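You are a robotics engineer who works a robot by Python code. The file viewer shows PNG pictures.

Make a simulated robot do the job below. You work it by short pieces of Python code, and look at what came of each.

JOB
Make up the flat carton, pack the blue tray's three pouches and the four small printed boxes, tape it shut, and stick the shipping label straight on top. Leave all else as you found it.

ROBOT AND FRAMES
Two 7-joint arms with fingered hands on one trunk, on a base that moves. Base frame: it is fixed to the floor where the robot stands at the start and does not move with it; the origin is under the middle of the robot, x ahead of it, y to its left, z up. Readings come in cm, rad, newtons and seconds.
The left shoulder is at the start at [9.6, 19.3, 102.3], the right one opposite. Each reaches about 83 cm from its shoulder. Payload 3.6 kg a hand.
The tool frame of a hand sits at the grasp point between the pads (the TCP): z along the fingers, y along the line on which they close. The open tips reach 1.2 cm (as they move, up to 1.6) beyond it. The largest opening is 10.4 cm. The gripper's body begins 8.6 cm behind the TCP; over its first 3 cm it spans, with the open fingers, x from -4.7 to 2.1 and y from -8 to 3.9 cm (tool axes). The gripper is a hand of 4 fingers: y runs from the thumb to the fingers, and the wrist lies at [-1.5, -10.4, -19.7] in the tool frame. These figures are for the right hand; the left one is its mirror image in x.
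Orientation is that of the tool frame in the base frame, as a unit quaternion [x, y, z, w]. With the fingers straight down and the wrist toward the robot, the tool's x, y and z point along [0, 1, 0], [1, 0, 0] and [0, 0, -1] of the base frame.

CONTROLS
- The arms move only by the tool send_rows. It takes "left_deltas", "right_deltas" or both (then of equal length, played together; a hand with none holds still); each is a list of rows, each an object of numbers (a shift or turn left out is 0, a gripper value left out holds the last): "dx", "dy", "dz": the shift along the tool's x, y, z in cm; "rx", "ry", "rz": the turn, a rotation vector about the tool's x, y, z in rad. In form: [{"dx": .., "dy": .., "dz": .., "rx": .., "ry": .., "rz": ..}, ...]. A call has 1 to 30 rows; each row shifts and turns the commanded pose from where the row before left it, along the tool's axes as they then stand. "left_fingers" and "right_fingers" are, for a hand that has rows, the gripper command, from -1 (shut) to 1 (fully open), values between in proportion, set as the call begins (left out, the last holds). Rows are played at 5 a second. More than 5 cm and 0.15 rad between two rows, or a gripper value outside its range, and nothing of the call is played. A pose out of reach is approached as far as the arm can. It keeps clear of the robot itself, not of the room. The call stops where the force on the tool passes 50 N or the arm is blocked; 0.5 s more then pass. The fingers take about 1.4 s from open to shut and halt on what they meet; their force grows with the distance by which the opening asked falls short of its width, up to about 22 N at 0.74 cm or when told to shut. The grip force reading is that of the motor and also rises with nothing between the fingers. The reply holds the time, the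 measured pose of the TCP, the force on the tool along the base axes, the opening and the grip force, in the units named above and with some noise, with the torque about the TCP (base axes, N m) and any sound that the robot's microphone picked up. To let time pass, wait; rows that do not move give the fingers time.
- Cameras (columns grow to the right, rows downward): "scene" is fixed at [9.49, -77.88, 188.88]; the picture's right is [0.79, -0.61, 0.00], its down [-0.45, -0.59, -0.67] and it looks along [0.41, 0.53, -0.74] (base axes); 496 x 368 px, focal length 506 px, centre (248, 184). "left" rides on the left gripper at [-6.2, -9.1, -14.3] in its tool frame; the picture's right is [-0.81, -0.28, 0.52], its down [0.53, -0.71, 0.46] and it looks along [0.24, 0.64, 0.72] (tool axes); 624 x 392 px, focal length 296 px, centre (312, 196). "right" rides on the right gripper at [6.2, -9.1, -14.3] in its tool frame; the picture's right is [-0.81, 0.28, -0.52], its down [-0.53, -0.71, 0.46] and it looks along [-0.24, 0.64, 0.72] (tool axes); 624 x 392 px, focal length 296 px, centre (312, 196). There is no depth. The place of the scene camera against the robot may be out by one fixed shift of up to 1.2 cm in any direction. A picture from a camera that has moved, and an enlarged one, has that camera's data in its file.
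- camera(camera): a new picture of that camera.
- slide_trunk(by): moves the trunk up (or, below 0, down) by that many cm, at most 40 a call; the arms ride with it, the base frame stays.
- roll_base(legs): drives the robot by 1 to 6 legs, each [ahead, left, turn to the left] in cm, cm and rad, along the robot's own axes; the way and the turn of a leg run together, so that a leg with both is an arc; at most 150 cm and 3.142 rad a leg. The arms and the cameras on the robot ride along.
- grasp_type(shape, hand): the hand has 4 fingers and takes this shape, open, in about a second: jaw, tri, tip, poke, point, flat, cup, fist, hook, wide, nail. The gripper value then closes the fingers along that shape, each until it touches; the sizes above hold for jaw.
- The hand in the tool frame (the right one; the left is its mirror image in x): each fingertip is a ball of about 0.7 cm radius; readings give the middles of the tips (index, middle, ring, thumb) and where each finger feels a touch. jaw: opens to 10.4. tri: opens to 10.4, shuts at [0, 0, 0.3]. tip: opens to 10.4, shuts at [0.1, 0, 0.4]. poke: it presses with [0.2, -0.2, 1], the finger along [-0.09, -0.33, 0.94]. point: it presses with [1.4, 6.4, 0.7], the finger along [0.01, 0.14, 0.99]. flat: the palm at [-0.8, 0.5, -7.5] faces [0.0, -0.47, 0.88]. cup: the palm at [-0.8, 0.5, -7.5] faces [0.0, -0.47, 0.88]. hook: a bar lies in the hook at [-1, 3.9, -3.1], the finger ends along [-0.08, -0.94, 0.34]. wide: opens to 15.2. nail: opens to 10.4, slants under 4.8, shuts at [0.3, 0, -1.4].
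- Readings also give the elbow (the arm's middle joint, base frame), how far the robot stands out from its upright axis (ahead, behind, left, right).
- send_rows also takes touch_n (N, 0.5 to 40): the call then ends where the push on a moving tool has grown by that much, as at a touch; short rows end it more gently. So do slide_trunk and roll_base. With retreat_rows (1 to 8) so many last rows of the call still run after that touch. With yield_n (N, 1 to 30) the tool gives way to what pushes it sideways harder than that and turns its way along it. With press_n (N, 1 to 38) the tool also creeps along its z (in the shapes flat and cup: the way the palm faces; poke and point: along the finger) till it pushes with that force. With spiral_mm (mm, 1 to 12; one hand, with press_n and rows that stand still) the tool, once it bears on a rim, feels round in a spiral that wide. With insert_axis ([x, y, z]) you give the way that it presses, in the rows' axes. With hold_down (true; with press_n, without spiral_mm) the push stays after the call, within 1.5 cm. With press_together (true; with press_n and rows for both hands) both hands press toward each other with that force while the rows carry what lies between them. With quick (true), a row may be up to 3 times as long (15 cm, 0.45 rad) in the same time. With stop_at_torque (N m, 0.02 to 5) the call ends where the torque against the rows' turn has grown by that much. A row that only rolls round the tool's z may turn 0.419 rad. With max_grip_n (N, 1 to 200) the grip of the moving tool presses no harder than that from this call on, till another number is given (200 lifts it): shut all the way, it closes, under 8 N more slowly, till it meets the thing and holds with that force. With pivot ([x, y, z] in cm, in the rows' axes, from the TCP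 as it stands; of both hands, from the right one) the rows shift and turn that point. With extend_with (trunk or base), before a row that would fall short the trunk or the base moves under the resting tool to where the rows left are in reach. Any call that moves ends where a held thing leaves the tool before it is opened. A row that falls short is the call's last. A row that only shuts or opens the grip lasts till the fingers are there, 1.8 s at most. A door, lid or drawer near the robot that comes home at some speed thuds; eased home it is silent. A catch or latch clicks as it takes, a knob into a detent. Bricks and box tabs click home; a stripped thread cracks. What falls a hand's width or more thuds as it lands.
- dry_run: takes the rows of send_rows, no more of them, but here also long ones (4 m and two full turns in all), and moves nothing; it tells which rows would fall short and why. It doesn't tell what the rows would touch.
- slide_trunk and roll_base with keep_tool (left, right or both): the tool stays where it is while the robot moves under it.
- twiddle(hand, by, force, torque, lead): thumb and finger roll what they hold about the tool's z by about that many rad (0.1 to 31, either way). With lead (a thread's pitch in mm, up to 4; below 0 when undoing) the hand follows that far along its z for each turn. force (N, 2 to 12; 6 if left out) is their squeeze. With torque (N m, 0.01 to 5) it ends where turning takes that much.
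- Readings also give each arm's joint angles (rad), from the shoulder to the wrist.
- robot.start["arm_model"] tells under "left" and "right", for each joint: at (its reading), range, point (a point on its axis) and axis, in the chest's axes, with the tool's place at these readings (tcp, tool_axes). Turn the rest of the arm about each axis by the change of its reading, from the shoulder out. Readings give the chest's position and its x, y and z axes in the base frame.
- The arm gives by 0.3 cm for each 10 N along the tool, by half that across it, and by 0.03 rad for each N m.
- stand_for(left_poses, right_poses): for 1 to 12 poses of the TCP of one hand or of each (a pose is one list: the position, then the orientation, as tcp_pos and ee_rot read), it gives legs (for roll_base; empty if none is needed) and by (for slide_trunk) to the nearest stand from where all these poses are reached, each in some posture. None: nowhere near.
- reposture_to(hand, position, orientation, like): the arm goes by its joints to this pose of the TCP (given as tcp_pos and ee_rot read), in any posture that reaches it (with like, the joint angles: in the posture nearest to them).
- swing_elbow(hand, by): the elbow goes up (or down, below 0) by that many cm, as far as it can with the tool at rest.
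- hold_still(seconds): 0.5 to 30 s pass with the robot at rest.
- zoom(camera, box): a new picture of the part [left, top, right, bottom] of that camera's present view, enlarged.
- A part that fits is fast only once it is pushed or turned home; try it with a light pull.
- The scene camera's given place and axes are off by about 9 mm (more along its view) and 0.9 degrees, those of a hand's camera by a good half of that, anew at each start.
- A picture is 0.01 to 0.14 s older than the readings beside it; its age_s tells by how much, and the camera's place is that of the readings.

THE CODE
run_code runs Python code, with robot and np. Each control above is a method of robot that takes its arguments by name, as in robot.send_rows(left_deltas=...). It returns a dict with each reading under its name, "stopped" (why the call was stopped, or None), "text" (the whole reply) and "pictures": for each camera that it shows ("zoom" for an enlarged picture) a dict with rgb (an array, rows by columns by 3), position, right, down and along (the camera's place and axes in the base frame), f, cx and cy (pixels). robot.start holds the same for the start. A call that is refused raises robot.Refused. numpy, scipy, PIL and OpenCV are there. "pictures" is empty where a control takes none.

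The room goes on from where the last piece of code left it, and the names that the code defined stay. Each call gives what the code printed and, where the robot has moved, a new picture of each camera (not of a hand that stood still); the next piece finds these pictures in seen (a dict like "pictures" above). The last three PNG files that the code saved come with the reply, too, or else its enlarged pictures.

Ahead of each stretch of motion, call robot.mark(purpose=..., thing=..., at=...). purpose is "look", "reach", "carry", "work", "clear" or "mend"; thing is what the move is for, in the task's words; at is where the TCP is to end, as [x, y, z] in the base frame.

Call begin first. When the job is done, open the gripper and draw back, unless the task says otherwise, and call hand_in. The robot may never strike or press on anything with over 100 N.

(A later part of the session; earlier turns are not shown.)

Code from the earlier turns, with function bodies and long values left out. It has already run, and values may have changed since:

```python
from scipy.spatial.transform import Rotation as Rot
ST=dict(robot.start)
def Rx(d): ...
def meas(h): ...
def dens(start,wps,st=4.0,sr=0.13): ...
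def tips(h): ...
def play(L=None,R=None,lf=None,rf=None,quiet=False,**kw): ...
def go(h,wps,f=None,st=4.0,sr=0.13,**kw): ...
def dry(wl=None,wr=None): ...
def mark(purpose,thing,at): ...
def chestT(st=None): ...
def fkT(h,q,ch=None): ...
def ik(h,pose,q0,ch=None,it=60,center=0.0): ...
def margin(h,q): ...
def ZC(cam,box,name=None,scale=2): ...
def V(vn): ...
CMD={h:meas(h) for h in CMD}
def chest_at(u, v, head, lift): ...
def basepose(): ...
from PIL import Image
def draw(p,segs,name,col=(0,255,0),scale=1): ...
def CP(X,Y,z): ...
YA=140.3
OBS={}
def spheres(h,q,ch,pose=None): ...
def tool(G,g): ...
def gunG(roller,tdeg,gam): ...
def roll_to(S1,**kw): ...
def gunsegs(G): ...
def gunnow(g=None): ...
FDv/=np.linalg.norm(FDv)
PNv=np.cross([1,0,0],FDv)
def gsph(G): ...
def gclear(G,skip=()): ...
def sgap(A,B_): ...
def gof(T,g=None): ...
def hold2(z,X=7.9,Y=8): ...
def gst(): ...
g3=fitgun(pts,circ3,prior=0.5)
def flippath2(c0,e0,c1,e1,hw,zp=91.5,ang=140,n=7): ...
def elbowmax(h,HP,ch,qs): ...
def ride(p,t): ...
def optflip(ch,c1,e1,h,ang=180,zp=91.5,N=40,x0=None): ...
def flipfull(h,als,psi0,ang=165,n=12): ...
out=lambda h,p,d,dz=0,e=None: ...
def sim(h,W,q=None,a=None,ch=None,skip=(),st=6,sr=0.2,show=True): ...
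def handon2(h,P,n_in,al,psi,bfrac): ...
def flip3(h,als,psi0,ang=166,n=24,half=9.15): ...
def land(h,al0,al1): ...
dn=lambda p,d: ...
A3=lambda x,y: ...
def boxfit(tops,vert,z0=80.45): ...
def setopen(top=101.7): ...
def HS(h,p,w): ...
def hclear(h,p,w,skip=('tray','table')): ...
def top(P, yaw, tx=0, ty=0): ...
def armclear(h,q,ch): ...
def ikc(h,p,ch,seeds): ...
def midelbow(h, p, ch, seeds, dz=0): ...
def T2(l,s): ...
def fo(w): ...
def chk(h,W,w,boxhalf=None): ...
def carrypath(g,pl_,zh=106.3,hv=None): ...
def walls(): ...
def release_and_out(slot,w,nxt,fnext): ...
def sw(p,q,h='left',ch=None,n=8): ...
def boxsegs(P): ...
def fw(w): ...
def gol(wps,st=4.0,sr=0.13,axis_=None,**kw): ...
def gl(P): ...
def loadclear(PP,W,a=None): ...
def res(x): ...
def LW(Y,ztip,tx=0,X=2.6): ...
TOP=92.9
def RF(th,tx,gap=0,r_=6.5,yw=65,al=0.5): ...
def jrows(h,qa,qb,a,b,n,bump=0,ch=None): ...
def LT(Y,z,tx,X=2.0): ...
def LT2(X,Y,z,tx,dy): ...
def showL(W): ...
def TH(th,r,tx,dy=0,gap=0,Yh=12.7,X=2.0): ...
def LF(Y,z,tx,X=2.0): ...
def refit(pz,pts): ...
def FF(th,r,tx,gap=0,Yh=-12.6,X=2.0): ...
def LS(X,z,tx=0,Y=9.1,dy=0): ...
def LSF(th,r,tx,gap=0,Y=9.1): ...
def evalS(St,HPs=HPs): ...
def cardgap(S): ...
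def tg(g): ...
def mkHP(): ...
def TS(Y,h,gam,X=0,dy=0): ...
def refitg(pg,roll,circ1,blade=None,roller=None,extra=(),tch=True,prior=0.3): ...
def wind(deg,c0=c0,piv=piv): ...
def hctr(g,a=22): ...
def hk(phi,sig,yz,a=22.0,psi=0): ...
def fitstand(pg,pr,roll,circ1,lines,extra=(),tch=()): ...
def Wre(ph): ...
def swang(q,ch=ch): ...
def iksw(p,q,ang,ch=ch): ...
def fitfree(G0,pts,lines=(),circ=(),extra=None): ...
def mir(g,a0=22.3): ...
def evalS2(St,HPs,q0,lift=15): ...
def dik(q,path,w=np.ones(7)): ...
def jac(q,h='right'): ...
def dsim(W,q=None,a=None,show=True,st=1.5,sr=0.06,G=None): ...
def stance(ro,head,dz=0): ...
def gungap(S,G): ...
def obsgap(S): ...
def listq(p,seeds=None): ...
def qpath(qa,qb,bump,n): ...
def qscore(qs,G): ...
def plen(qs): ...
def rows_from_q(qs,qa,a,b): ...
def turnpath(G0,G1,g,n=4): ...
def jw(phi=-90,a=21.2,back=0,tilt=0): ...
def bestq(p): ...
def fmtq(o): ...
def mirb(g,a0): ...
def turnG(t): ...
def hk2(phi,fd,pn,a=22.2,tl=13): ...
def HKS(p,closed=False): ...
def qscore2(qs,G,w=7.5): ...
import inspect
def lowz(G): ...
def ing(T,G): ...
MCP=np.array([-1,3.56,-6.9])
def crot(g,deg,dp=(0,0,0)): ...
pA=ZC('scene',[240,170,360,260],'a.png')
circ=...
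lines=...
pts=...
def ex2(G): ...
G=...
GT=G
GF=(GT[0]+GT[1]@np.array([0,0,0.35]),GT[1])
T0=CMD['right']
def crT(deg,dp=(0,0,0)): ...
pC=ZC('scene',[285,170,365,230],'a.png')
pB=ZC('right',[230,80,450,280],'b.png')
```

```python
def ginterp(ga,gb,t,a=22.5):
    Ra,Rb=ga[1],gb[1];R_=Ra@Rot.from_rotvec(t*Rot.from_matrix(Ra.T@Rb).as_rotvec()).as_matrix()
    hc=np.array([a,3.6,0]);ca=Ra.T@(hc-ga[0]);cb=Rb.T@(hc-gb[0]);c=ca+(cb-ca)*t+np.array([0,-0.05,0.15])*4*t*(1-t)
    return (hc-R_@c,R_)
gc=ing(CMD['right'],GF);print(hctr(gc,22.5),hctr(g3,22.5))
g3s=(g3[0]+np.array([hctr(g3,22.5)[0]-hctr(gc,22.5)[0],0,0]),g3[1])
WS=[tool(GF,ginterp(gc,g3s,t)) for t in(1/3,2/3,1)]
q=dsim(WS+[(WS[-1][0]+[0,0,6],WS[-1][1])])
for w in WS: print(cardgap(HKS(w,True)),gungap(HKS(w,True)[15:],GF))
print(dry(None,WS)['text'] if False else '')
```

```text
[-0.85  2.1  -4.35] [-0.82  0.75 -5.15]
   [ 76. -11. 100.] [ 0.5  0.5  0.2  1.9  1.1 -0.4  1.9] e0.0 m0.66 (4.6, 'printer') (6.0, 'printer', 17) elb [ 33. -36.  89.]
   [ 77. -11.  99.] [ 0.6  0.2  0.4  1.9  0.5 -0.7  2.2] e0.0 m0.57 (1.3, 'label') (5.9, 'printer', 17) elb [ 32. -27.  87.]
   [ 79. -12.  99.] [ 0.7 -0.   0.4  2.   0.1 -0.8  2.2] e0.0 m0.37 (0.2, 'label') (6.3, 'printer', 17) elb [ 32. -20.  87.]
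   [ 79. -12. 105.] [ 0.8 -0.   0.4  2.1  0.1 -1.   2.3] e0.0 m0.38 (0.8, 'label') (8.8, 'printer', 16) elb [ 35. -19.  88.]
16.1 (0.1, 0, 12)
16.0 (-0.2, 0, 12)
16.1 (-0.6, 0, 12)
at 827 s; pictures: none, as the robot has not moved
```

```python
ch=chestT();q=np.array(ST['right_joint angles'])
print({k:v for k,v in OBS.items() if k in('label','printer')})
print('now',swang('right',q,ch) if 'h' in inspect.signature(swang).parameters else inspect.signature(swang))
```

```text
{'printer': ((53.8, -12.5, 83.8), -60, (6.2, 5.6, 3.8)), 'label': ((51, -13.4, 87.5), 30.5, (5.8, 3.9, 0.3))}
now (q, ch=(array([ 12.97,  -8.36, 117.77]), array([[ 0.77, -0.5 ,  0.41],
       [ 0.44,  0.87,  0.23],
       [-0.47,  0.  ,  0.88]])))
at 827 s; pictures: none, as the robot has not moved
```

```python
print('now',swang(q,ch),ch[0])
for nm,w in [('now',CMD['right'])]+list(zip('123',WS))+[('up',(WS[-1][0]+[0,0,6],WS[-1][1]))]:
    print(nm)
    q_=dik(q,dens(CMD['right'],[x for x in WS if True][:{'now':0,'1':1,'2':2,'3':3,'up':3}[nm]]+[w],1.5,0.06))[-1] if nm!='now' else q
    a0=swang(q_,ch);qq=q_
    for an in np.arange(a0,-75,-8):
        qq,c=iksw(w,qq,an,ch);print('   %.0f'%an,qq.round(2),'m%.2f'%margin('right',qq),armclear('right',qq,ch),fkT('right',qq,ch)[2][3].round(0))
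```

```text
now -27.925782575856005 [ 12.83  -8.3  117.98]
now
   -28 [ 0.49  0.43  0.32  1.72  1.8  -0.56  1.19] m0.80 (5.0, 'printer') [ 33. -35.  89.]
   -36 [ 0.46  0.53  0.24  1.72  1.94 -0.45  1.12] m0.80 (5.9, 'printer') [ 34. -37.  90.]
   -44 [ 0.43  0.63  0.16  1.72  2.15 -0.36  1.  ] m0.72 (6.9, 'printer') [ 34. -40.  92.]
   -52 [ 0.42  0.73  0.08  1.72  2.46 -0.28  0.76] m0.41 (7.8, 'printer') [ 35. -42.  94.]
   -60 [ 0.41  0.83 -0.02  1.72  2.93 -0.23  0.36] m-0.07 (7.9, 'printer') [ 36. -44.  96.]
   -68 [ 0.42  0.94 -0.12  1.72  3.49 -0.23 -0.12] m-0.62 (7.9, 'printer') [ 38. -45.  98.]
1
   -31 [ 0.46  0.47  0.24  1.86  1.07 -0.37  1.94] m0.66 (4.6, 'printer') [ 33. -36.  89.]
   -39 [ 0.43  0.57  0.16  1.86  0.96 -0.28  2.13] m0.66 (5.5, 'printer') [ 34. -38.  91.]
   -47 [ 0.41  0.68  0.08  1.86  0.71 -0.19  2.47] m0.54 (6.4, 'printer') [ 35. -41.  93.]
   -55 [ 0.41  0.79 -0.    1.86  0.15 -0.14  3.12] m-0.12 (6.4, 'printer') [ 36. -43.  95.]
   -63 [ 0.42  0.89 -0.1   1.86 -0.54 -0.16  3.89] m-0.89 (6.4, 'printer') [ 37. -44.  97.]
   -71 [ 0.45  1.   -0.21  1.86 -0.89 -0.24  4.33] m-1.33 (6.4, 'printer') [ 39. -46. 100.]
2
   -9 [ 0.57  0.17  0.36  1.95  0.54 -0.66  2.15] m0.57 (1.3, 'label') [ 32. -27.  87.]
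   -17 [ 0.53  0.28  0.28  1.95  0.46 -0.6   2.33] m0.57 (2.4, 'label') [ 32. -30.  87.]
   -25 [ 0.51  0.38  0.21  1.95  0.37 -0.55  2.53] m0.47 (3.3, 'label') [ 33. -33.  88.]
   -33 [ 0.48  0.49  0.13  1.95  0.25 -0.52  2.75] m0.25 (4.1, 'printer') [ 34. -36.  90.]
   -41 [ 0.47  0.6   0.06  1.95  0.11 -0.49  3.  ] m0.00 (5.0, 'printer') [ 35. -38.  91.]
   -49 [ 0.47  0.72 -0.03  1.95 -0.04 -0.49  3.25] m-0.25 (6.0, 'printer') [ 36. -41.  93.]
   -57 [ 0.48  0.83 -0.12  1.95 -0.19 -0.5   3.5 ] m-0.50 (6.5, 'printer') [ 38. -42.  96.]
   -65 [ 0.51  0.94 -0.23  1.95 -0.32 -0.53  3.73] m-0.73 (6.5, 'printer') [ 39. -44.  98.]
   -73 [ 0.57  1.04 -0.36  1.95 -0.42 -0.58  3.94] m-0.94 (6.5, 'printer') [ 41. -45. 101.]
3
   7 [ 0.69 -0.03  0.41  1.98  0.14 -0.83  2.25] m0.37 (0.2, 'label') [ 32. -20.  87.]
   -1 [ 0.65  0.08  0.32  1.98  0.1  -0.81  2.41] m0.48 (0.4, 'label') [ 32. -23.  87.]
   -9 [ 0.62  0.18  0.24  1.98  0.05 -0.8   2.58] m0.42 (0.8, 'label') [ 33. -26.  87.]
   -17 [ 0.59  0.29  0.17  1.98  0.01 -0.8   2.75] m0.25 (1.6, 'label') [ 34. -29.  88.]
   -25 [ 0.58  0.4   0.09  1.98 -0.04 -0.8   2.92] m0.09 (2.7, 'label') [ 35. -32.  89.]
   -33 [ 0.57  0.52  0.01  1.98 -0.09 -0.81  3.08] m-0.08 (4.0, 'label') [ 36. -35.  90.]
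   -41 [ 0.58  0.63 -0.08  1.98 -0.13 -0.82  3.25] m-0.24 (4.8, 'printer') [ 37. -37.  92.]
   -49 [ 0.59  0.74 -0.17  1.98 -0.17 -0.84  3.41] m-0.41 (5.7, 'printer') [ 39. -39.  94.]
   -57 [ 0.63  0.85 -0.28  1.98 -0.2  -0.86  3.57] m-0.56 (6.6, 'printer') [ 40. -41.  96.]
   -65 [ 0.69  0.96 -0.41  1.98 -0.23 -0.89  3.72] m-0.72 (7.6, 'printer') [ 42. -43.  99.]
   -73 [ 0.79  1.06 -0.58  1.98 -0.25 -0.92  3.87] m-0.87 (7.9, 'printer') [ 43. -43. 102.]
up
   8 [ 0.8  -0.01  0.4   2.07  0.1  -1.03  2.28] m0.39 (2.6, 'label') [ 35. -19.  88.]
   -0 [ 0.76  0.1   0.32  2.07  0.09 -1.02  2.42] m0.44 (2.9, 'label') [ 35. -22.  88.]
   -8 [ 0.72  0.21  0.25  2.07  0.07 -1.01  2.57] m0.44 (3.5, 'label') [ 36. -26.  88.]
   -16 [ 0.7   0.32  0.18  2.07  0.06 -1.    2.71] m0.29 (4.3, 'label') [ 37. -29.  89.]
   -24 [ 0.68  0.44  0.11  2.07  0.04 -0.99  2.86] m0.14 (5.4, 'label') [ 38. -32.  90.]
   -32 [ 0.67  0.56  0.04  2.07  0.03 -0.99  3.01] m-0.01 (6.8, 'label') [ 39. -35.  92.]
   -40 [ 0.67  0.67 -0.04  2.07  0.01 -0.99  3.16] m-0.16 (8.3, 'label') [ 40. -37.  93.]
   -48 [ 0.68  0.79 -0.13  2.07 -0.01 -0.99  3.31] m-0.30 (9.7, 'printer') [ 41. -40.  96.]
   -56 [ 0.72  0.9  -0.23  2.07 -0.03 -0.99  3.46] m-0.45 (10.8, 'printer') [ 42. -41.  98.]
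   -64 [ 0.77  1.01 -0.36  2.07 -0.05 -0.99  3.6 ] m-0.60 (11.9, 'printer') [ 43. -43. 101.]
   -72 [ 0.88  1.12 -0.52  2.07 -0.06 -1.    3.75] m-0.75 (13.0, 'printer') [ 44. -44. 104.]
at 827 s; pictures: none, as the robot has not moved
```

```python
ps_=dens(CMD['right'],[WS[0]],1.0,0.08)
r=play(R=ps_+[ps_[-1]],rf=0.0)
print(ST['right_fingertips']);print(((tips('right')-GF[0])@GF[1]).round(2))
pC=ZC('scene',[245,165,365,255],'a.png');draw(pC,gunsegs(GF),'a.png')
pB=ZC('right',[230,80,450,280],'b.png');draw(pB,gunsegs(GF),'b.png')
```

```text
t 828.3 stopped: None
  right p [ 75.94 -11.27 100.33] err [ 0.04 -0.03  0.31] 0.2deg F [-0.21  0.07  0.9 ] M [ 0.22 -0.1  -0.03] gap 2.46 grip 16.1 
      q [ 0.47  0.44  0.26  1.86  1.06 -0.4   1.92] elbow [ 32.68 -35.32  89.05]
  > left_still pressing with: 16
  > left_touch: [[-1.08, 3.92, 1.19], [0.68, 3.69, 1.21], -, [-0.33, -4.13, 1.16]]
  > right_touch: [[0.77, 1.43, -2.71], [-0.95, 1.73, -2.85], [-2.63, 1.83, -3.17], [3.03, 0.31, -6.28]]
  > right joints allow a turn about the tool's z of: [2.618, -2.443]
  > stops so far: 1
[[0.7, 1.71, -2.34], [-1.04, 1.24, -2.68], [-2.69, 1.12, -3.14], [5.18, 4.68, -4.22]]
[[24.59  2.62  1.76]
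 [22.91  2.06  1.25]
 [21.25  1.87  0.87]
 [28.2   7.02  1.89]]
at 828 s; pictures: scene, right, a.png, b.png
```

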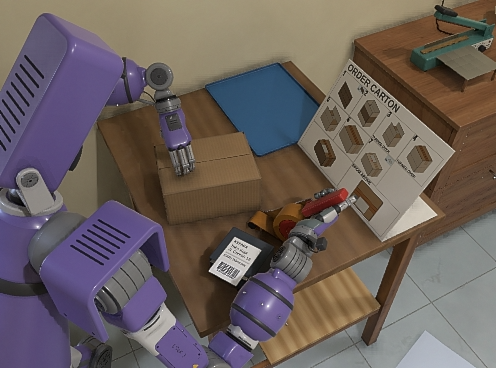

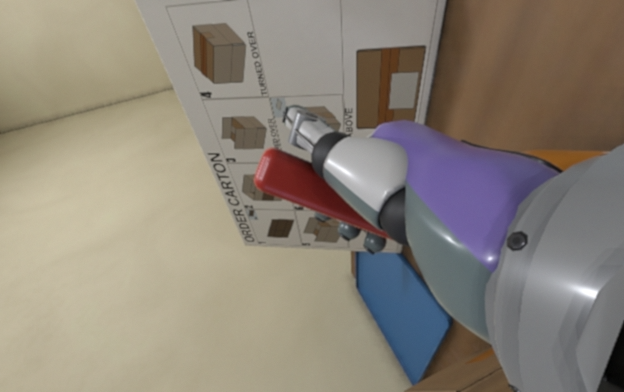

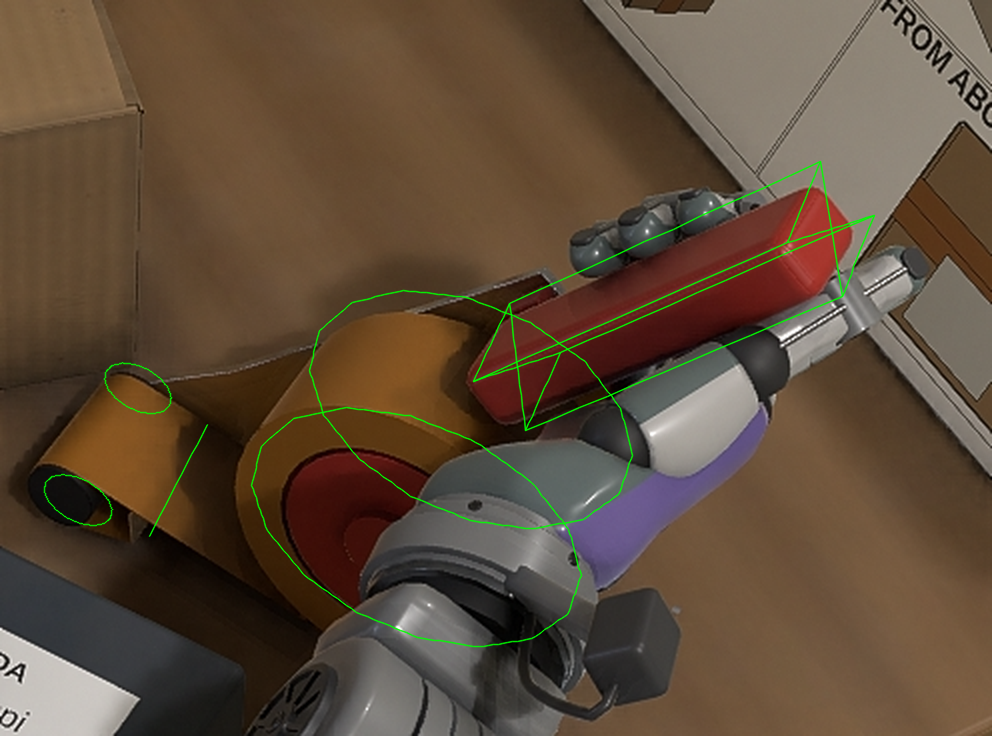

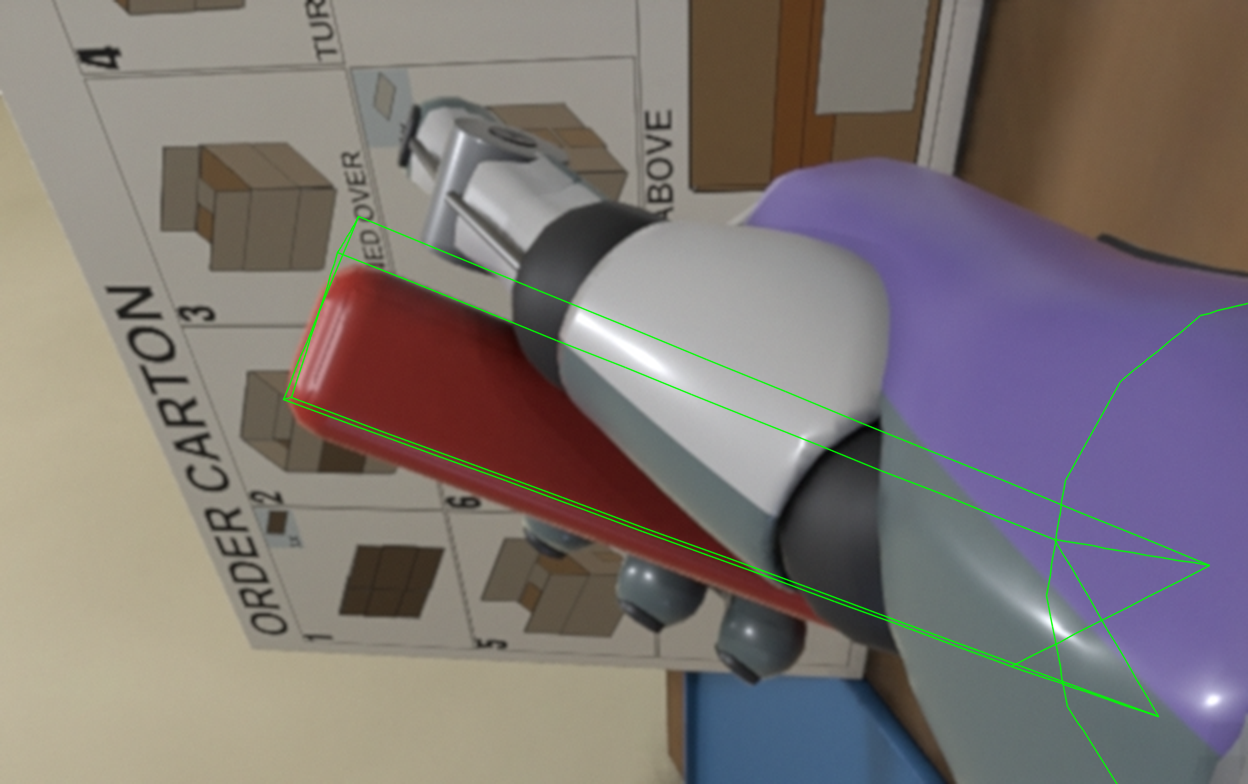

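```python
p0,R0=CMD['right']
mark('carry','tape gun',p0+[0,0,5])
zs=np.cumsum([0,0,0,0,0.1,0.3,0.6,0.8,1.0,1.0,0.8,0.4,0,0])
r=play(R=[(p0+[0,0,z],R0) for z in zs],rf=-1)
print(ST['right_fingertips'])
pA=ZC('scene',[235,155,365,255],'a.png')
pB=ZC('right',[230,80,450,280],'b.png')
```

```text
t 831.6 stopped: None
  right p [ 75.86 -11.13 105.02] err [-0.05  0.11  0.  ] 0.3deg F [-0.48  1.03 -3.9 ] M [ 0.03 -0.26 -0.02] gap 1.3 grip 22.0 
      q [ 0.54  0.41  0.33  1.96  0.92 -0.58  2.06] elbow [ 34.36 -33.72  88.79]
  > left_mean force: [-1.39, 0.73, 16.62]
  > left_still pressing with: 16
  > left_touch: [[-0.98, 3.91, 1.18], [0.73, 3.72, 1.21], -, [-0.28, -4.18, 1.11]]
  > right_mean force: [0.1, 0.03, -3.9]
  > right_touch: [[0.77, 0.45, -3.24], [-0.84, -0.02, -4.18], [-3.12, 2.82, -5.45], [2.51, -0.48, -6.55]]
  > right joints allow a turn about the tool's z of: [2.618, -6.283]
  > stops so far: 1
[[0.76, 0.84, -2.78], [-0.99, -0.73, -4.31], [-2.8, -0.02, -4.23], [4.97, 4.76, -4.25]]
at 832 s; pictures: scene, right, a.png, b.png
```

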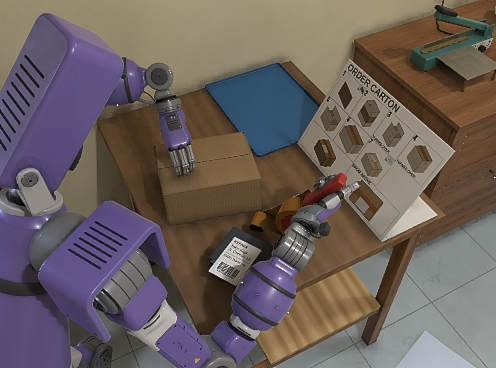

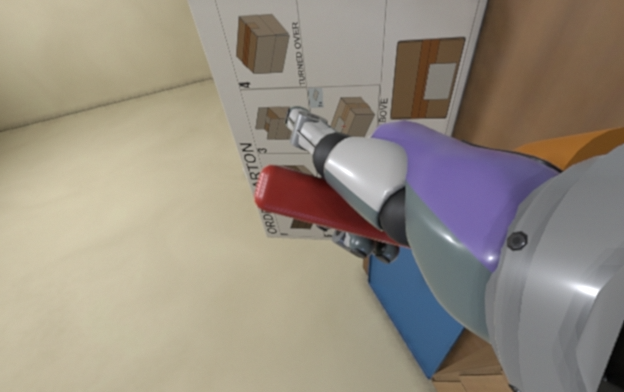

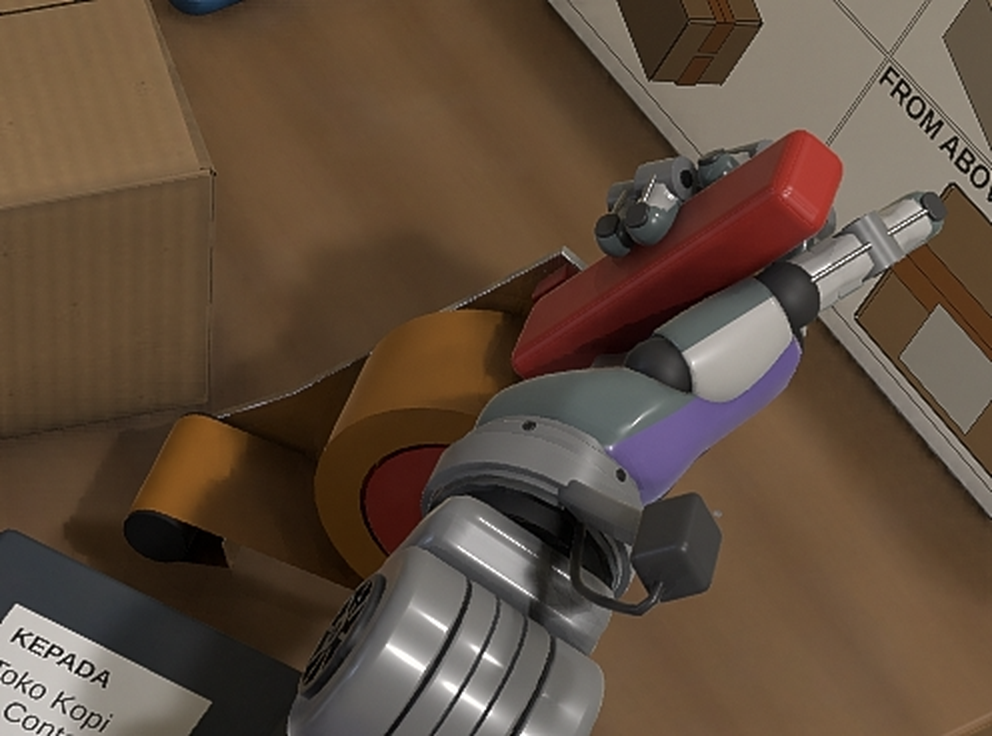

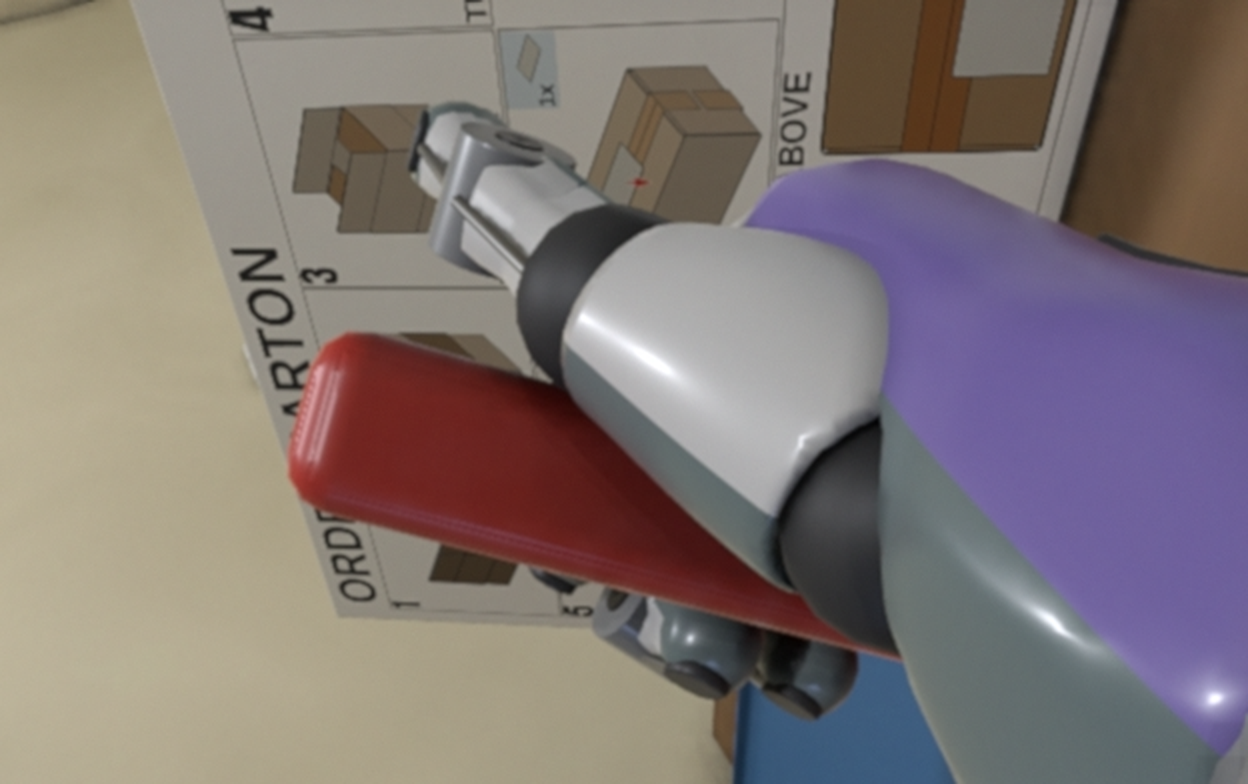

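```python
circ=[(pA,[(315,480),(325,440),(360,413),(400,408),(450,413),(325,530),(358,582)],(10.5,5.95,-2.55,5.4)),
(pA,[(385,335),(420,315),(460,309),(500,311)],(10.5,5.95,2.55,5.4)),(pA,[(123,525),(145,510),(170,562)],(0,0,-2.55,1.2)),(pA,[(190,414)],(0,0,2.55,1.2))]
lines=[(pA,[(535,305),(790,135)],((17,2.65,1.45),(29,2.65,1.45))),(pA,[(640,342),(810,240)],((17,4.55,-1.45),(29,4.55,-1.45))),
(pB,[(320,505),(880,652)],((17,2.55,-1.25),(29,2.55,-1.25))),(pB,[(365,333),(550,380)],((17,4.65,-1.25),(29,4.65,-1.25))),(pB,[(312,370),(293,450)],((29.2,2.55,-1.15),(29.2,4.65,-1.15)))]
pts=[(pA,np.array([158,536]),(0,0,-2.55)),(pA,np.array([787,192]),(29.0,2.7,-1.4))]
TC=[x for x in ST['right_touch'] if x]
def hsd(P):  # signed distance to rounded handle
    d=np.abs(P[1:]-[3.6,0])-[0.65,1.15];return np.linalg.norm(np.maximum(d,0))+min(d.max(),0)-0.4
def ex3(G):
    p_,R_=meas('right');return [1.0*hsd((R_@np.array(t)+p_-G[0])@G[1]) for t in TC]
for ex_ in (None,ex3):
    G=fitfree(gunnow(g3),pts,lines,circ,ex_)
    gn=ing(meas('right'),G);print(G[0],'low',lowz(G),'g',gn[0],gn[1].round(2).tolist(),hctr(gn),'vs g3',np.degrees(Rot.from_matrix(gn[1]@g3[1].T).as_rotvec()).round(1),np.round(ex3(G),2))
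g5=gn;g_act=g5
draw(pA,gunsegs(G),'a.png');draw(pB,gunsegs(G),'b.png')
```

```text
res [-0.08  0.05 -0.3  -0.07  0.24  0.07  0.23 -0.04 -0.04  0.05  0.1   0.05 -0.02 -0.04  0.13  0.05  0.07  0.1   0.19  0.11  0.04  0.02  0.1   0.18  0.18  0.04  0.06  0.03  0.07]
[62.39 -3.98 85.04] low [3.56 4.78] g [24.78  0.29  4.21] [[0.95, -0.19, 0.27], [0.31, 0.74, -0.59], [-0.09, 0.64, 0.76]] [-1.21  0.28 -5.91] vs g3 [27.9  1.7  1.8] [ 0.43  0.08  0.66 -0.03]
res [-0.06  0.06 -0.24 -0.19  0.21  0.    0.18 -0.11  0.06  0.14  0.15  0.1   0.11  0.09  0.09  0.06  0.05  0.14  0.25  0.07  0.07  0.02  0.12  0.21  0.22  0.06  0.07  0.04  0.1   0.16  0.13  0.4   0.14]
[62.44 -3.91 84.89] low [3.41 4.62] g [24.94  0.23  3.91] [[0.94, -0.18, 0.27], [0.31, 0.74, -0.59], [-0.1, 0.64, 0.76]] [-1.34  0.53 -5.76] vs g3 [27.9  2.1  1.6] [0.16 0.13 0.4  0.14]
at 832 s; pictures: a.png, b.png
```

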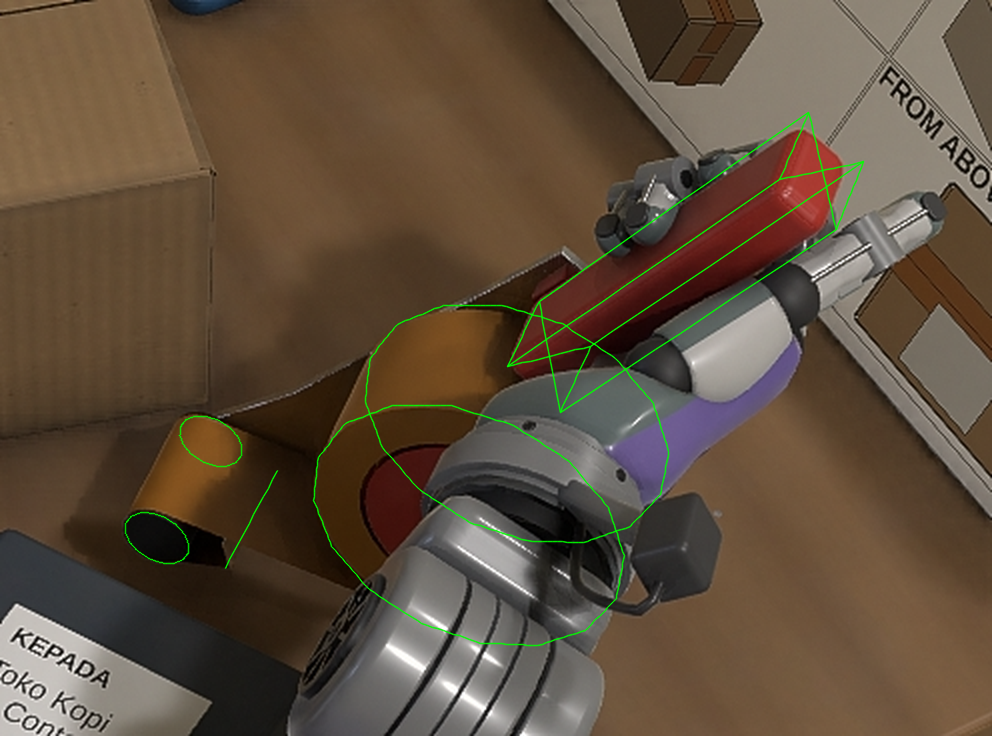

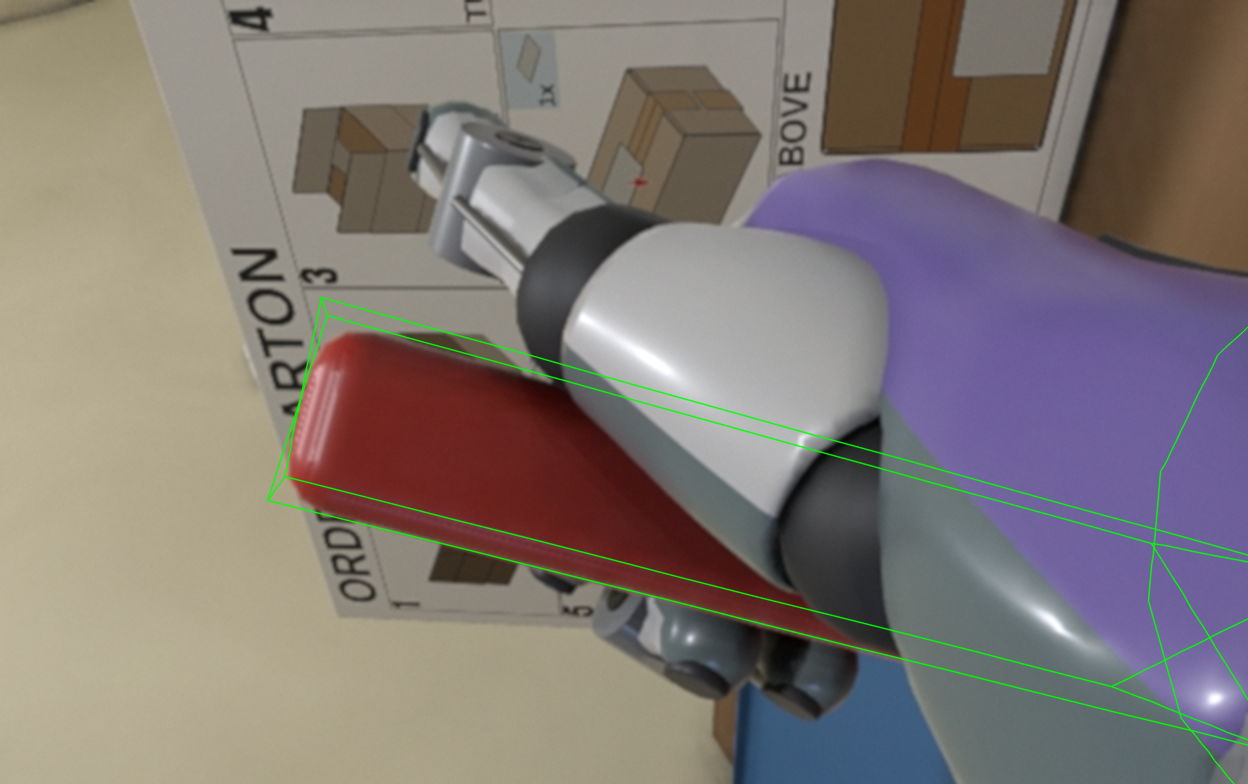

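```python
ch=chestT();HP=mkHP()
G=gunnow();print(G[0],np.degrees(np.arcsin(G[1][2,2])),gclear(G))
Wv=tool(gunG(CP(-9,-20,TOP-2),YA-25,118),g_act)
q=dsim([Wv]+HP)
```

```text
[62.44 -3.91 84.89] -5.513836686090132 (3.4, 'printer')
   [ 86.  -4. 113.] [ 1.1  0.6  0.   1.4  1.4 -0.5  1.6] e0.0 m0.60 (6.1, 'label') (10.8, 'printer', 17) elb [ 47. -30.  96.]
   [ 82.  12. 114.] [ 1.5  0.3 -0.1  0.9  1.7 -0.9  1. ] e0.0 m0.71 (6.6, 'label') (16.6, 'carton', 17) elb [ 51. -19. 102.]
   [ 81.  12. 111.] [ 1.4  0.3 -0.1  0.9  1.8 -0.9  0.9] e0.0 m0.69 (7.5, 'label') (13.7, 'carton', 17) elb [ 50. -19. 100.]
   [ 80.  12. 117.] [ 1.4  0.3 -0.1  1.1  1.7 -0.8  1.1] e0.0 m0.70 (7.6, 'label') (14.4, 'carton', 17) elb [ 51. -20. 102.]
   [ 76.  14. 118.] [ 1.4  0.4 -0.2  1.3  1.6 -0.8  1.3] e0.0 m0.75 (7.3, 'label') (17.3, 'carton', 17) elb [ 50. -21. 100.]
   [ 65.  17. 119.] [ 1.2  0.4 -0.3  1.7  1.2 -0.7  1.5] e0.0 m0.77 (4.5, 'label') (16.7, 'carton', 17) elb [ 48. -23.  97.]
   [ 54.  20. 119.] [ 1.1  0.3 -0.4  2.1  0.8 -0.8  1.7] e0.0 m0.46 (1.9, 'label') (17.3, 'carton', 17) elb [ 45. -21.  94.]
   [ 43.  23. 117.] [ 1.   0.2 -0.6  2.3  0.4 -0.9  1.7] e0.0 m0.25 (1.0, 'label') (17.3, 'carton', 17) elb [ 41. -18.  92.]
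   [ 32.  26. 114.] [ 0.9 -0.  -0.9  2.3  0.  -1.   1.6] e0.0 m0.18 (1.1, 'label') (16.8, 'carton', 17) elb [ 36. -14.  90.]
   [ 26.  27. 110.] [ 0.9 -0.1 -1.1  2.3 -0.3 -0.9  1.5] e0.0 m0.19 (4.0, 'label') (17.5, 'carton', 17) elb [ 33. -14.  89.]
   [ 26.  28. 103.] [ 0.8  0.  -1.1  2.2 -0.4 -0.8  1.5] e0.0 m0.25 (3.9, 'table') (14.5, 'carton', 17) elb [ 32. -18.  87.]
   [ 31.  26. 108.] [ 0.8  0.1 -1.   2.3 -0.1 -0.8  1.6] e0.0 m0.25 (3.3, 'table') (13.0, 'carton', 17) elb [ 34. -19.  88.]
at 832 s; pictures: none, as the robot has not moved
```

```python
ql=np.array(ST['left_joint angles']);ch0=chestT()
def simstroke(St,sw=0,HP_=None,show=False):
    global ch
    HP_=HP_ or mkHP()
    ch=ch0 if St is None else chest_at(*St,15)
    q=np.array(ST['right_joint angles'])
    # get to start
    ch_=ch;ch=ch0;q=dik(q,dens(CMD['right'],[Wv,HP_[0]],1.5,0.06))[-1];ch=ch_
    q=dik(q,[HP_[0]]*6)[-1]
    a0=swang(q,ch)
    for an in np.linspace(a0,a0+sw,5)[1:]: q,_=iksw(HP_[0],q,an,ch)
    qs=dik(q,dens(HP_[0],HP_[1:],1.5,0.06));ps_=dens(HP_[0],HP_[1:],1.5,0.06)
    e=max(np.linalg.norm(fkT('right',x,ch)[0]-p[0]) for x,p in zip(qs,ps_))
    ql2=ik('left',meas('left'),ql,ch,it=60,center=0.1);ql3=ik('left',hold2(93.6,7.8,9),ql2[0],ch,it=80,center=0.1)
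    torso=np.array([(*(ch[0]+ch[1]@np.array([0,0,dz])),12) for dz in(-10,0,10,20,30)])
    def rs_(q):
        p,R_=fkT('right',q,ch)[:2];return np.r_[spheres('right',q,ch)[5:],HKS((p,R_),True),gsph(gof((p,R_)))]
    l3=np.r_[spheres('left',ql3[0],ch),HS('left',hold2(93.6,7.8,9),0)]
    Q=np.array(qs)
    print(St,sw,'a0 %.0f'%a0,'e%.1f'%e,'m%.2f'%min(margin('right',x) for x in qs),'q4',Q[:,3].min().round(2),Q[:,3].max().round(2),'q6',Q[:,5].max().round(2),min(armclear('right',x,ch) for x in qs),'torso',min(sgap(rs_(x),torso) for x in qs[::3]),'L',min(sgap(rs_(x),l3) for x in qs[len(qs)//2::2]),'Lm %.2f %.2f'%(margin('left',ql2[0]),margin('left',ql3[0])),ql3[2][3].round(0))
    if show:
        for x,p in list(zip(qs,ps_))[::5]: print('    ',p[0].round(0),x.round(2),fkT('right',x,ch)[2][3].round(0))
    ch=ch0;return qs
for St in [None,(5.5,-11,27),(4,-11,25),(2.3,-11,24.2),(4,-8,25)]:
    for sw in(0,-15,-30,-45): simstroke(St,sw)
```

```text
None 0 a0 -15 e0.0 m0.18 q4 0.91 2.33 q6 -0.67 (1.0, 'label') torso 3.7 L 2.2 Lm 0.55 0.60 [ 18.  37. 111.]
None -15 a0 -15 e0.0 m0.18 q4 0.91 2.33 q6 -0.36 (0.7, 'label') torso 3.7 L 2.2 Lm 0.55 0.60 [ 18.  37. 111.]
None -30 a0 -15 e9.8 m0.00 q4 0.91 2.51 q6 1.32 (10.3, 'printer') torso 3.7 L 1.4 Lm 0.55 0.60 [ 18.  37. 111.]
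None -45 a0 -15 e23.4 m0.01 q4 0.91 2.4 q6 1.22 (7.9, 'label') torso 3.7 L 2.2 Lm 0.55 0.60 [ 18.  37. 111.]
(5.5, -11, 27) 0 a0 -9 e0.0 m0.24 q4 0.51 2.27 q6 -0.67 (2.9, 'label') torso 5.3 L 2.2 Lm 0.53 0.60 [ 18.  36. 111.]
(5.5, -11, 27) -15 a0 -9 e0.0 m0.24 q4 0.51 2.27 q6 -0.36 (2.4, 'label') torso 5.3 L 2.2 Lm 0.53 0.60 [ 18.  36. 111.]
(5.5, -11, 27) -30 a0 -9 e0.0 m0.00 q4 0.51 2.27 q6 1.39 (11.9, 'printer') torso 5.3 L 2.2 Lm 0.53 0.60 [ 18.  36. 111.]
(5.5, -11, 27) -45 a0 -9 e0.0 m0.01 q4 0.51 2.27 q6 1.38 (12.4, 'printer') torso 5.3 L 2.2 Lm 0.53 0.60 [ 18.  36. 111.]
(4, -11, 25) 0 a0 -62 e23.4 m0.00 q4 0.12 2.23 q6 1.33 (12.5, 'printer') torso 6.2 L 2.2 Lm 0.52 0.61 [ 18.  36. 111.]
(4, -11, 25) -15 a0 -62 e4.4 m0.01 q4 0.09 2.23 q6 1.29 (12.6, 'printer') torso 6.5 L 2.2 Lm 0.52 0.61 [ 18.  36. 111.]
(4, -11, 25) -30 a0 -62 e8.8 m0.00 q4 0.2 2.23 q6 1.27 (12.4, 'printer') torso 6.5 L 2.2 Lm 0.52 0.61 [ 18.  36. 111.]
(4, -11, 25) -45 a0 -62 e27.6 m0.00 q4 0.08 2.0 q6 0.15 (1.0, 'carton') torso 15.8 L -5.8 Lm 0.52 0.61 [ 18.  36. 111.]
(2.3, -11, 24.2) 0 a0 -57 e3.4 m0.01 q4 0.25 2.19 q6 1.18 (13.4, 'carton') torso 7.8 L 2.2 Lm 0.50 0.62 [ 19.  35. 111.]
(2.3, -11, 24.2) -15 a0 -57 e31.5 m-0.00 q4 0.03 0.76 q6 -0.12 (-0.8, 'carton') torso 15.7 L -4.8 Lm 0.50 0.62 [ 19.  35. 111.]
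(2.3, -11, 24.2) -30 a0 -57 e9.8 m0.01 q4 0.25 2.19 q6 1.18 (13.4, 'carton') torso 7.8 L 2.2 Lm 0.50 0.62 [ 19.  35. 111.]
(2.3, -11, 24.2) -45 a0 -57 e4.5 m0.00 q4 0.18 2.19 q6 1.2 (13.4, 'carton') torso 7.8 L 2.2 Lm 0.50 0.62 [ 19.  35. 111.]
(4, -8, 25) 0 a0 163 e36.5 m-0.00 q4 0.03 0.31 q6 -0.63 (-9.8, 'carton') torso 19.4 L -2.3 Lm 0.57 0.62 [ 18.  39. 110.]
(4, -8, 25) -15 a0 163 e1.1 m0.03 q4 0.07 2.33 q6 -0.45 (3.4, 'label') torso 4.9 L 2.2 Lm 0.57 0.62 [ 18.  39. 110.]
(4, -8, 25) -30 a0 163 e27.0 m0.13 q4 0.16 1.63 q6 -0.0 (-1.5, 'carton') torso 16.2 L -5.5 Lm 0.57 0.62 [ 18.  39. 110.]
(4, -8, 25) -45 a0 163 e1.1 m0.05 q4 0.11 2.33 q6 1.39 (13.3, 'carton') torso 4.9 L 2.2 Lm 0.57 0.62 [ 18.  39. 110.]
at 832 s; pictures: none, as the robot has not moved
```

```python
def simstroke2(St,sw=0,show=False,lift=15):
    global ch
    HP_=mkHP();q=np.array(ST['right_joint angles']);ch=ch0
    q=dik(q,dens(CMD['right'],[Wv,HP_[0]],1.5,0.06))[-1]
    if St is not None:
        S0=np.array(basepose())
        for t in np.linspace(0,1,16)[1:]:
            c1=chest_at(*(S0+(np.array(St)-S0)*t),15+(lift-15)*t);ch=c1;q=dik(q,[HP_[0]])[-1]
    mid=TS(-3,1.2,86.5)
    p1=dens(HP_[0],HP_[1:5]+[mid],1.5,0.06);q1=dik(q,p1);q=q1[-1];a0=swang(q,ch)
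    qm=[]
    for an in np.linspace(a0,a0+sw,5)[1:]: q,_=iksw(mid,q,an,ch);qm.append(q)
    dz=fkT('right',q,ch)[2][3][2]-fkT('right',q1[-1],ch)[2][3][2]
    p2=dens(mid,HP_[5:],1.5,0.06);q2=dik(q,p2);qs=q1+q2;ps_=p1+p2
    e=max(np.linalg.norm(fkT('right',x,ch)[0]-p[0]) for x,p in zip(qs,ps_));Q=np.array(qs)
    print(St,sw,'dz %.1f'%dz,'e%.1f'%e,'m%.2f'%min(margin('right',x) for x in qs),'q4',Q[:,3].min().round(2),Q[:,3].max().round(2),'q6',Q[:,5].max().round(2),'q7',Q[:,6].max().round(2),min(armclear('right',x,ch) for x in q1),min(armclear('right',x,ch) for x in q2))
    if show:
        for x,p in list(zip(qs,ps_))[::5]: print('    ',p[0].round(0),x.round(2),fkT('right',x,ch)[2][3].round(0))
    ch=ch0
for St in [None,(6.5,-11,28),(5,-11,27),(4,-11,25)]:
    for sw in(0,-10,-20,-30): simstroke2(St,sw)
```

```text
None 0 dz 0.0 e0.0 m0.18 q4 0.91 2.33 q6 -0.67 q7 1.69 (3.2, 'label') (1.0, 'label')
None -10 dz 2.2 e0.0 m0.18 q4 0.91 2.33 q6 -0.59 q7 1.83 (3.2, 'label') (0.9, 'label')
None -20 dz 4.9 e0.0 m0.18 q4 0.91 2.33 q6 -0.48 q7 1.98 (3.2, 'label') (0.7, 'label')
None -30 dz 8.0 e0.0 m0.18 q4 0.91 2.33 q6 -0.37 q7 2.19 (3.2, 'label') (0.6, 'label')
(6.5, -11, 28) 0 dz 0.0 e0.0 m0.21 q4 0.71 2.3 q6 -0.68 q7 1.65 (3.8, 'label') (2.0, 'label')
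(6.5, -11, 28) -10 dz 2.1 e0.0 m0.21 q4 0.71 2.3 q6 -0.58 q7 1.78 (3.8, 'label') (1.9, 'label')
(6.5, -11, 28) -20 dz 4.7 e0.0 m0.21 q4 0.71 2.3 q6 -0.46 q7 1.92 (3.8, 'label') (1.6, 'label')
(6.5, -11, 28) -30 dz 7.7 e0.0 m0.21 q4 0.71 2.3 q6 -0.35 q7 2.08 (3.8, 'label') (1.5, 'label')
(5, -11, 27) 0 dz 0.0 e0.0 m0.25 q4 0.38 2.27 q6 -0.68 q7 1.6 (4.7, 'label') (3.2, 'label')
(5, -11, 27) -10 dz 2.0 e0.0 m0.25 q4 0.38 2.27 q6 -0.56 q7 1.73 (4.7, 'label') (3.1, 'label')
(5, -11, 27) -20 dz 4.5 e0.0 m0.25 q4 0.38 2.27 q6 -0.44 q7 1.85 (4.7, 'label') (2.9, 'label')
(5, -11, 27) -30 dz 7.4 e0.0 m0.25 q4 0.38 2.27 q6 -0.34 q7 1.98 (4.7, 'label') (2.7, 'label')
(4, -11, 25) 0 dz 0.0 e1.2 m0.16 q4 0.19 2.23 q6 -0.22 q7 1.97 (12.1, 'label') (3.8, 'label')
(4, -11, 25) -10 dz 3.3 e1.2 m0.16 q4 0.19 2.23 q6 -0.17 q7 2.11 (12.1, 'label') (3.7, 'label')
(4, -11, 25) -20 dz 6.7 e1.2 m-0.02 q4 0.19 2.23 q6 -0.09 q7 3.02 (12.1, 'label') (10.8, 'label')
(4, -11, 25) -30 dz 10.2 e84.0 m-0.02 q4 0.19 2.39 q6 -0.22 q7 3.02 (12.1, 'label') (4.0, 'label')
at 832 s; pictures: none, as the robot has not moved
```

```python
ch=chestT()
Wv=tool(gunG(CP(-11,-20,TOP-3),YA-22,120),g_act)
Wv2=TS(-18.5,-4.6,114,X=-1.5,dy=-2)
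for p in dens(CMD['right'],[Wv,Wv2],2.5,0.1):
    G=gof(p);print(G[0].round(1),gclear(G),cardgap(gsph(G)),cardgap(HKS(p,True)))
q=dsim([Wv,Wv2])
```

```text
[64.2 -3.5 85.8] (3.9, 'carton') 16.6 17.2
[66.  -3.  86.6] (3.1, 'carton') 15.2 16.0
[67.8 -2.6 87.4] (2.9, 'carton') 13.7 14.8
[69.7 -2.1 88.2] (3.5, 'carton') 12.3 13.6
[71.5 -1.6 89.1] (4.7, 'carton') 10.9 12.4
[73.4 -1.1 89.9] (5.8, 'carton') 9.5 11.2
[73.5  0.5 89.6] (5.0, 'carton') 9.1 11.0
[73.6  2.  89.3] (4.5, 'carton') 8.7 10.8
[73.7  3.6 89.1] (4.3, 'carton') 8.3 10.7
[73.9  5.2 88.8] (4.2, 'carton') 7.9 10.5
[74.2  6.8 88.5] (4.1, 'carton') 7.5 10.4
[74.5  8.5 88.3] (4.1, 'carton') 7.1 10.3
   [ 86.  -6. 111.] [ 1.1  0.6  0.1  1.3  1.6 -0.6  1.4] e0.0 m0.61 (6.4, 'label') (10.9, 'printer', 17) elb [ 47. -31.  96.]
   [ 86.   9. 111.] [ 1.5  0.3 -0.   0.6  1.8 -1.   0.8] e0.0 m0.61 (6.9, 'label') (17.4, 'printer', 17) elb [ 52. -19. 104.]
at 832 s; pictures: none, as the robot has not moved
```

```python
mark('carry','tape gun',TS(-15.5,-5.2,113)[0])
r=go('right',[Wv],st=2.0,sr=0.08)
r=roll_to((5.5,-11,27),keep_tool='both')
ch=chestT();ch0=ch;gst()
pA=ZC('scene',[225,110,375,230],'a.png');draw(pA,gunsegs(gunnow()),'a.png')
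```

```text
t 833.6 stopped: None
  right p [ 85.88  -5.66 111.41] err [0.03 0.04 0.03] 0.2deg F [ 0.67  0.22 -3.9 ] M [ 0.03 -0.16  0.04] gap 1.05 grip 21.1 
      q [ 1.06  0.55  0.08  1.36  1.58 -0.62  1.43] elbow [ 46.48 -30.29  96.42]
  > left_still pressing with: 16
  > left_touch: [[-1.0, 4.06, 1.09], [0.58, 3.59, 1.17], -, [-0.37, -4.3, 1.24]]
  > right_touch: [[0.74, 0.16, -3.36], [-0.89, -0.55, -4.52], [-2.55, 0.44, -4.07], [2.31, -0.61, -6.78]]
  > right joints allow a turn about the tool's z of: [1.222, -1.571]
  > stops so far: 1
t 835.5 stopped: None
  left p [49.91 17.19 94.22] err [0.2  0.12 0.16] 0.4deg F [-1.16 -2.12 15.3 ] M [0.04 0.1  0.04] gap 6.12 grip 0.1 
      q [ 1.94  0.47 -1.46  1.23  2.09 -1.46 -1.42] elbow [ 23.24  32.84 113.55]
  right p [ 85.89  -5.49 111.51] err [0.04 0.2  0.13] 0.2deg F [-0.41  0.64 -4.1 ] M [ 0.07 -0.15 -0.02] gap 1.04 grip 22.4 
      q [ 1.24  0.47  0.03  1.12  1.63 -0.68  1.26] elbow [ 45.73 -28.21  98.21]
  > left_still pressing with: 16
  > left_touch: [[-1.02, 4.02, 1.2], [0.6, 3.68, 1.2], -, [-0.42, -4.17, 1.19]]
  > right_touch: [[0.73, 0.01, -3.29], [-0.87, -0.6, -4.63], [-2.98, 2.42, -5.39], [2.28, -0.59, -6.9]]
  > stops so far: 1
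base [  5.6 -11.   26.8]
roller [-10.83 -19.99  -2.88] gam 118.1 F [ 0.51  0.57 -4.1 ] M [-0.13 -0.1  -0.02] | left F [-2.4  0.6 15.3]
at 836 s; pictures: scene, right, a.png
```

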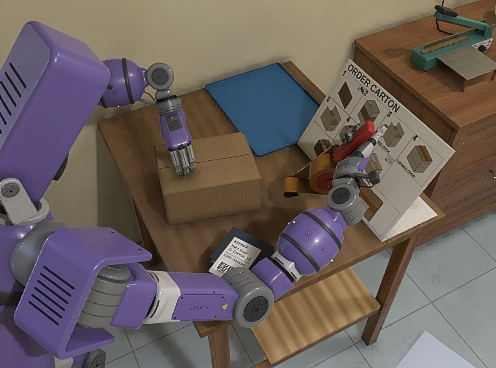

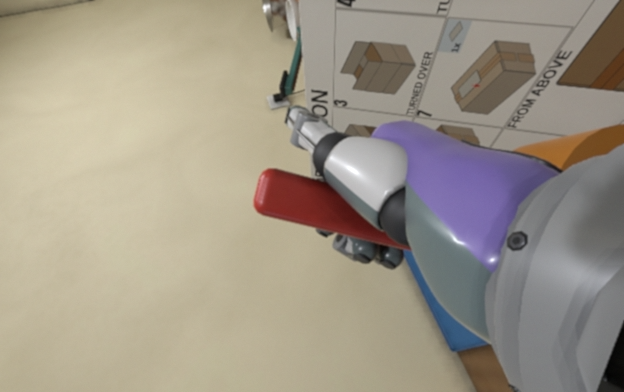

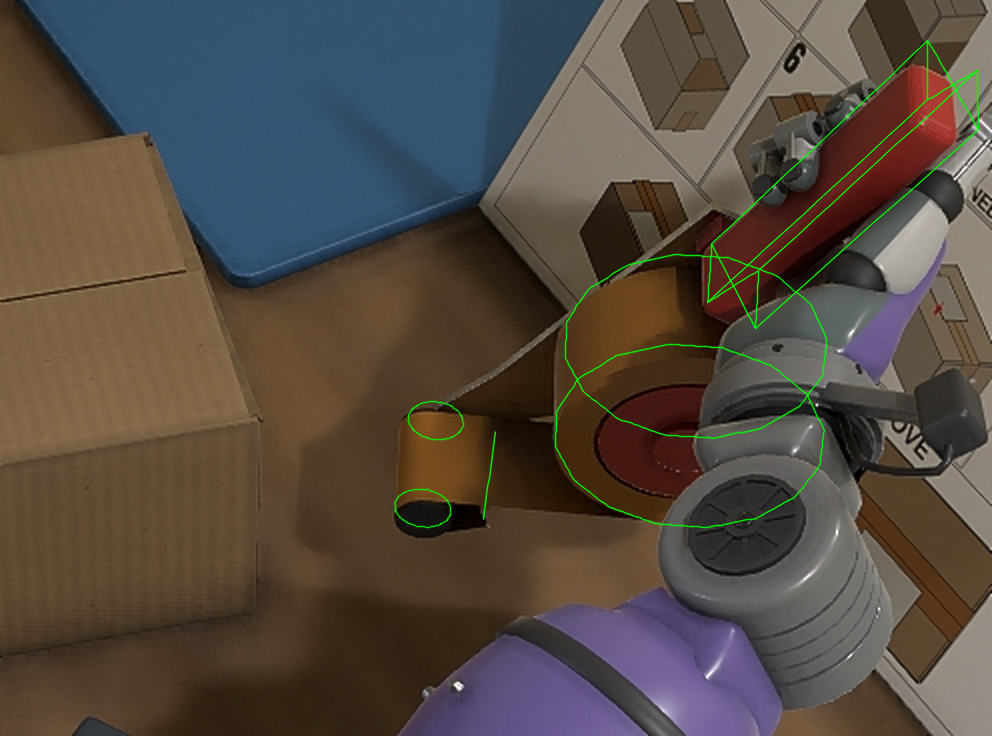

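```python
Image.fromarray(pA['rgb']).save('a.png')
pB=ZC('right',[230,110,450,300],'b.png')
pL=ZC('left',[0,0,624,392],'c.png');draw(pL,gunsegs(gunnow()),'c.png')
print(ST['right_fingertips'])
```

```text
[[0.67, 0.33, -2.98], [-0.97, -1.08, -4.61], [-2.64, -0.45, -4.6], [5.06, 4.84, -4.29]]
at 836 s; pictures: a.png, b.png, c.png
```

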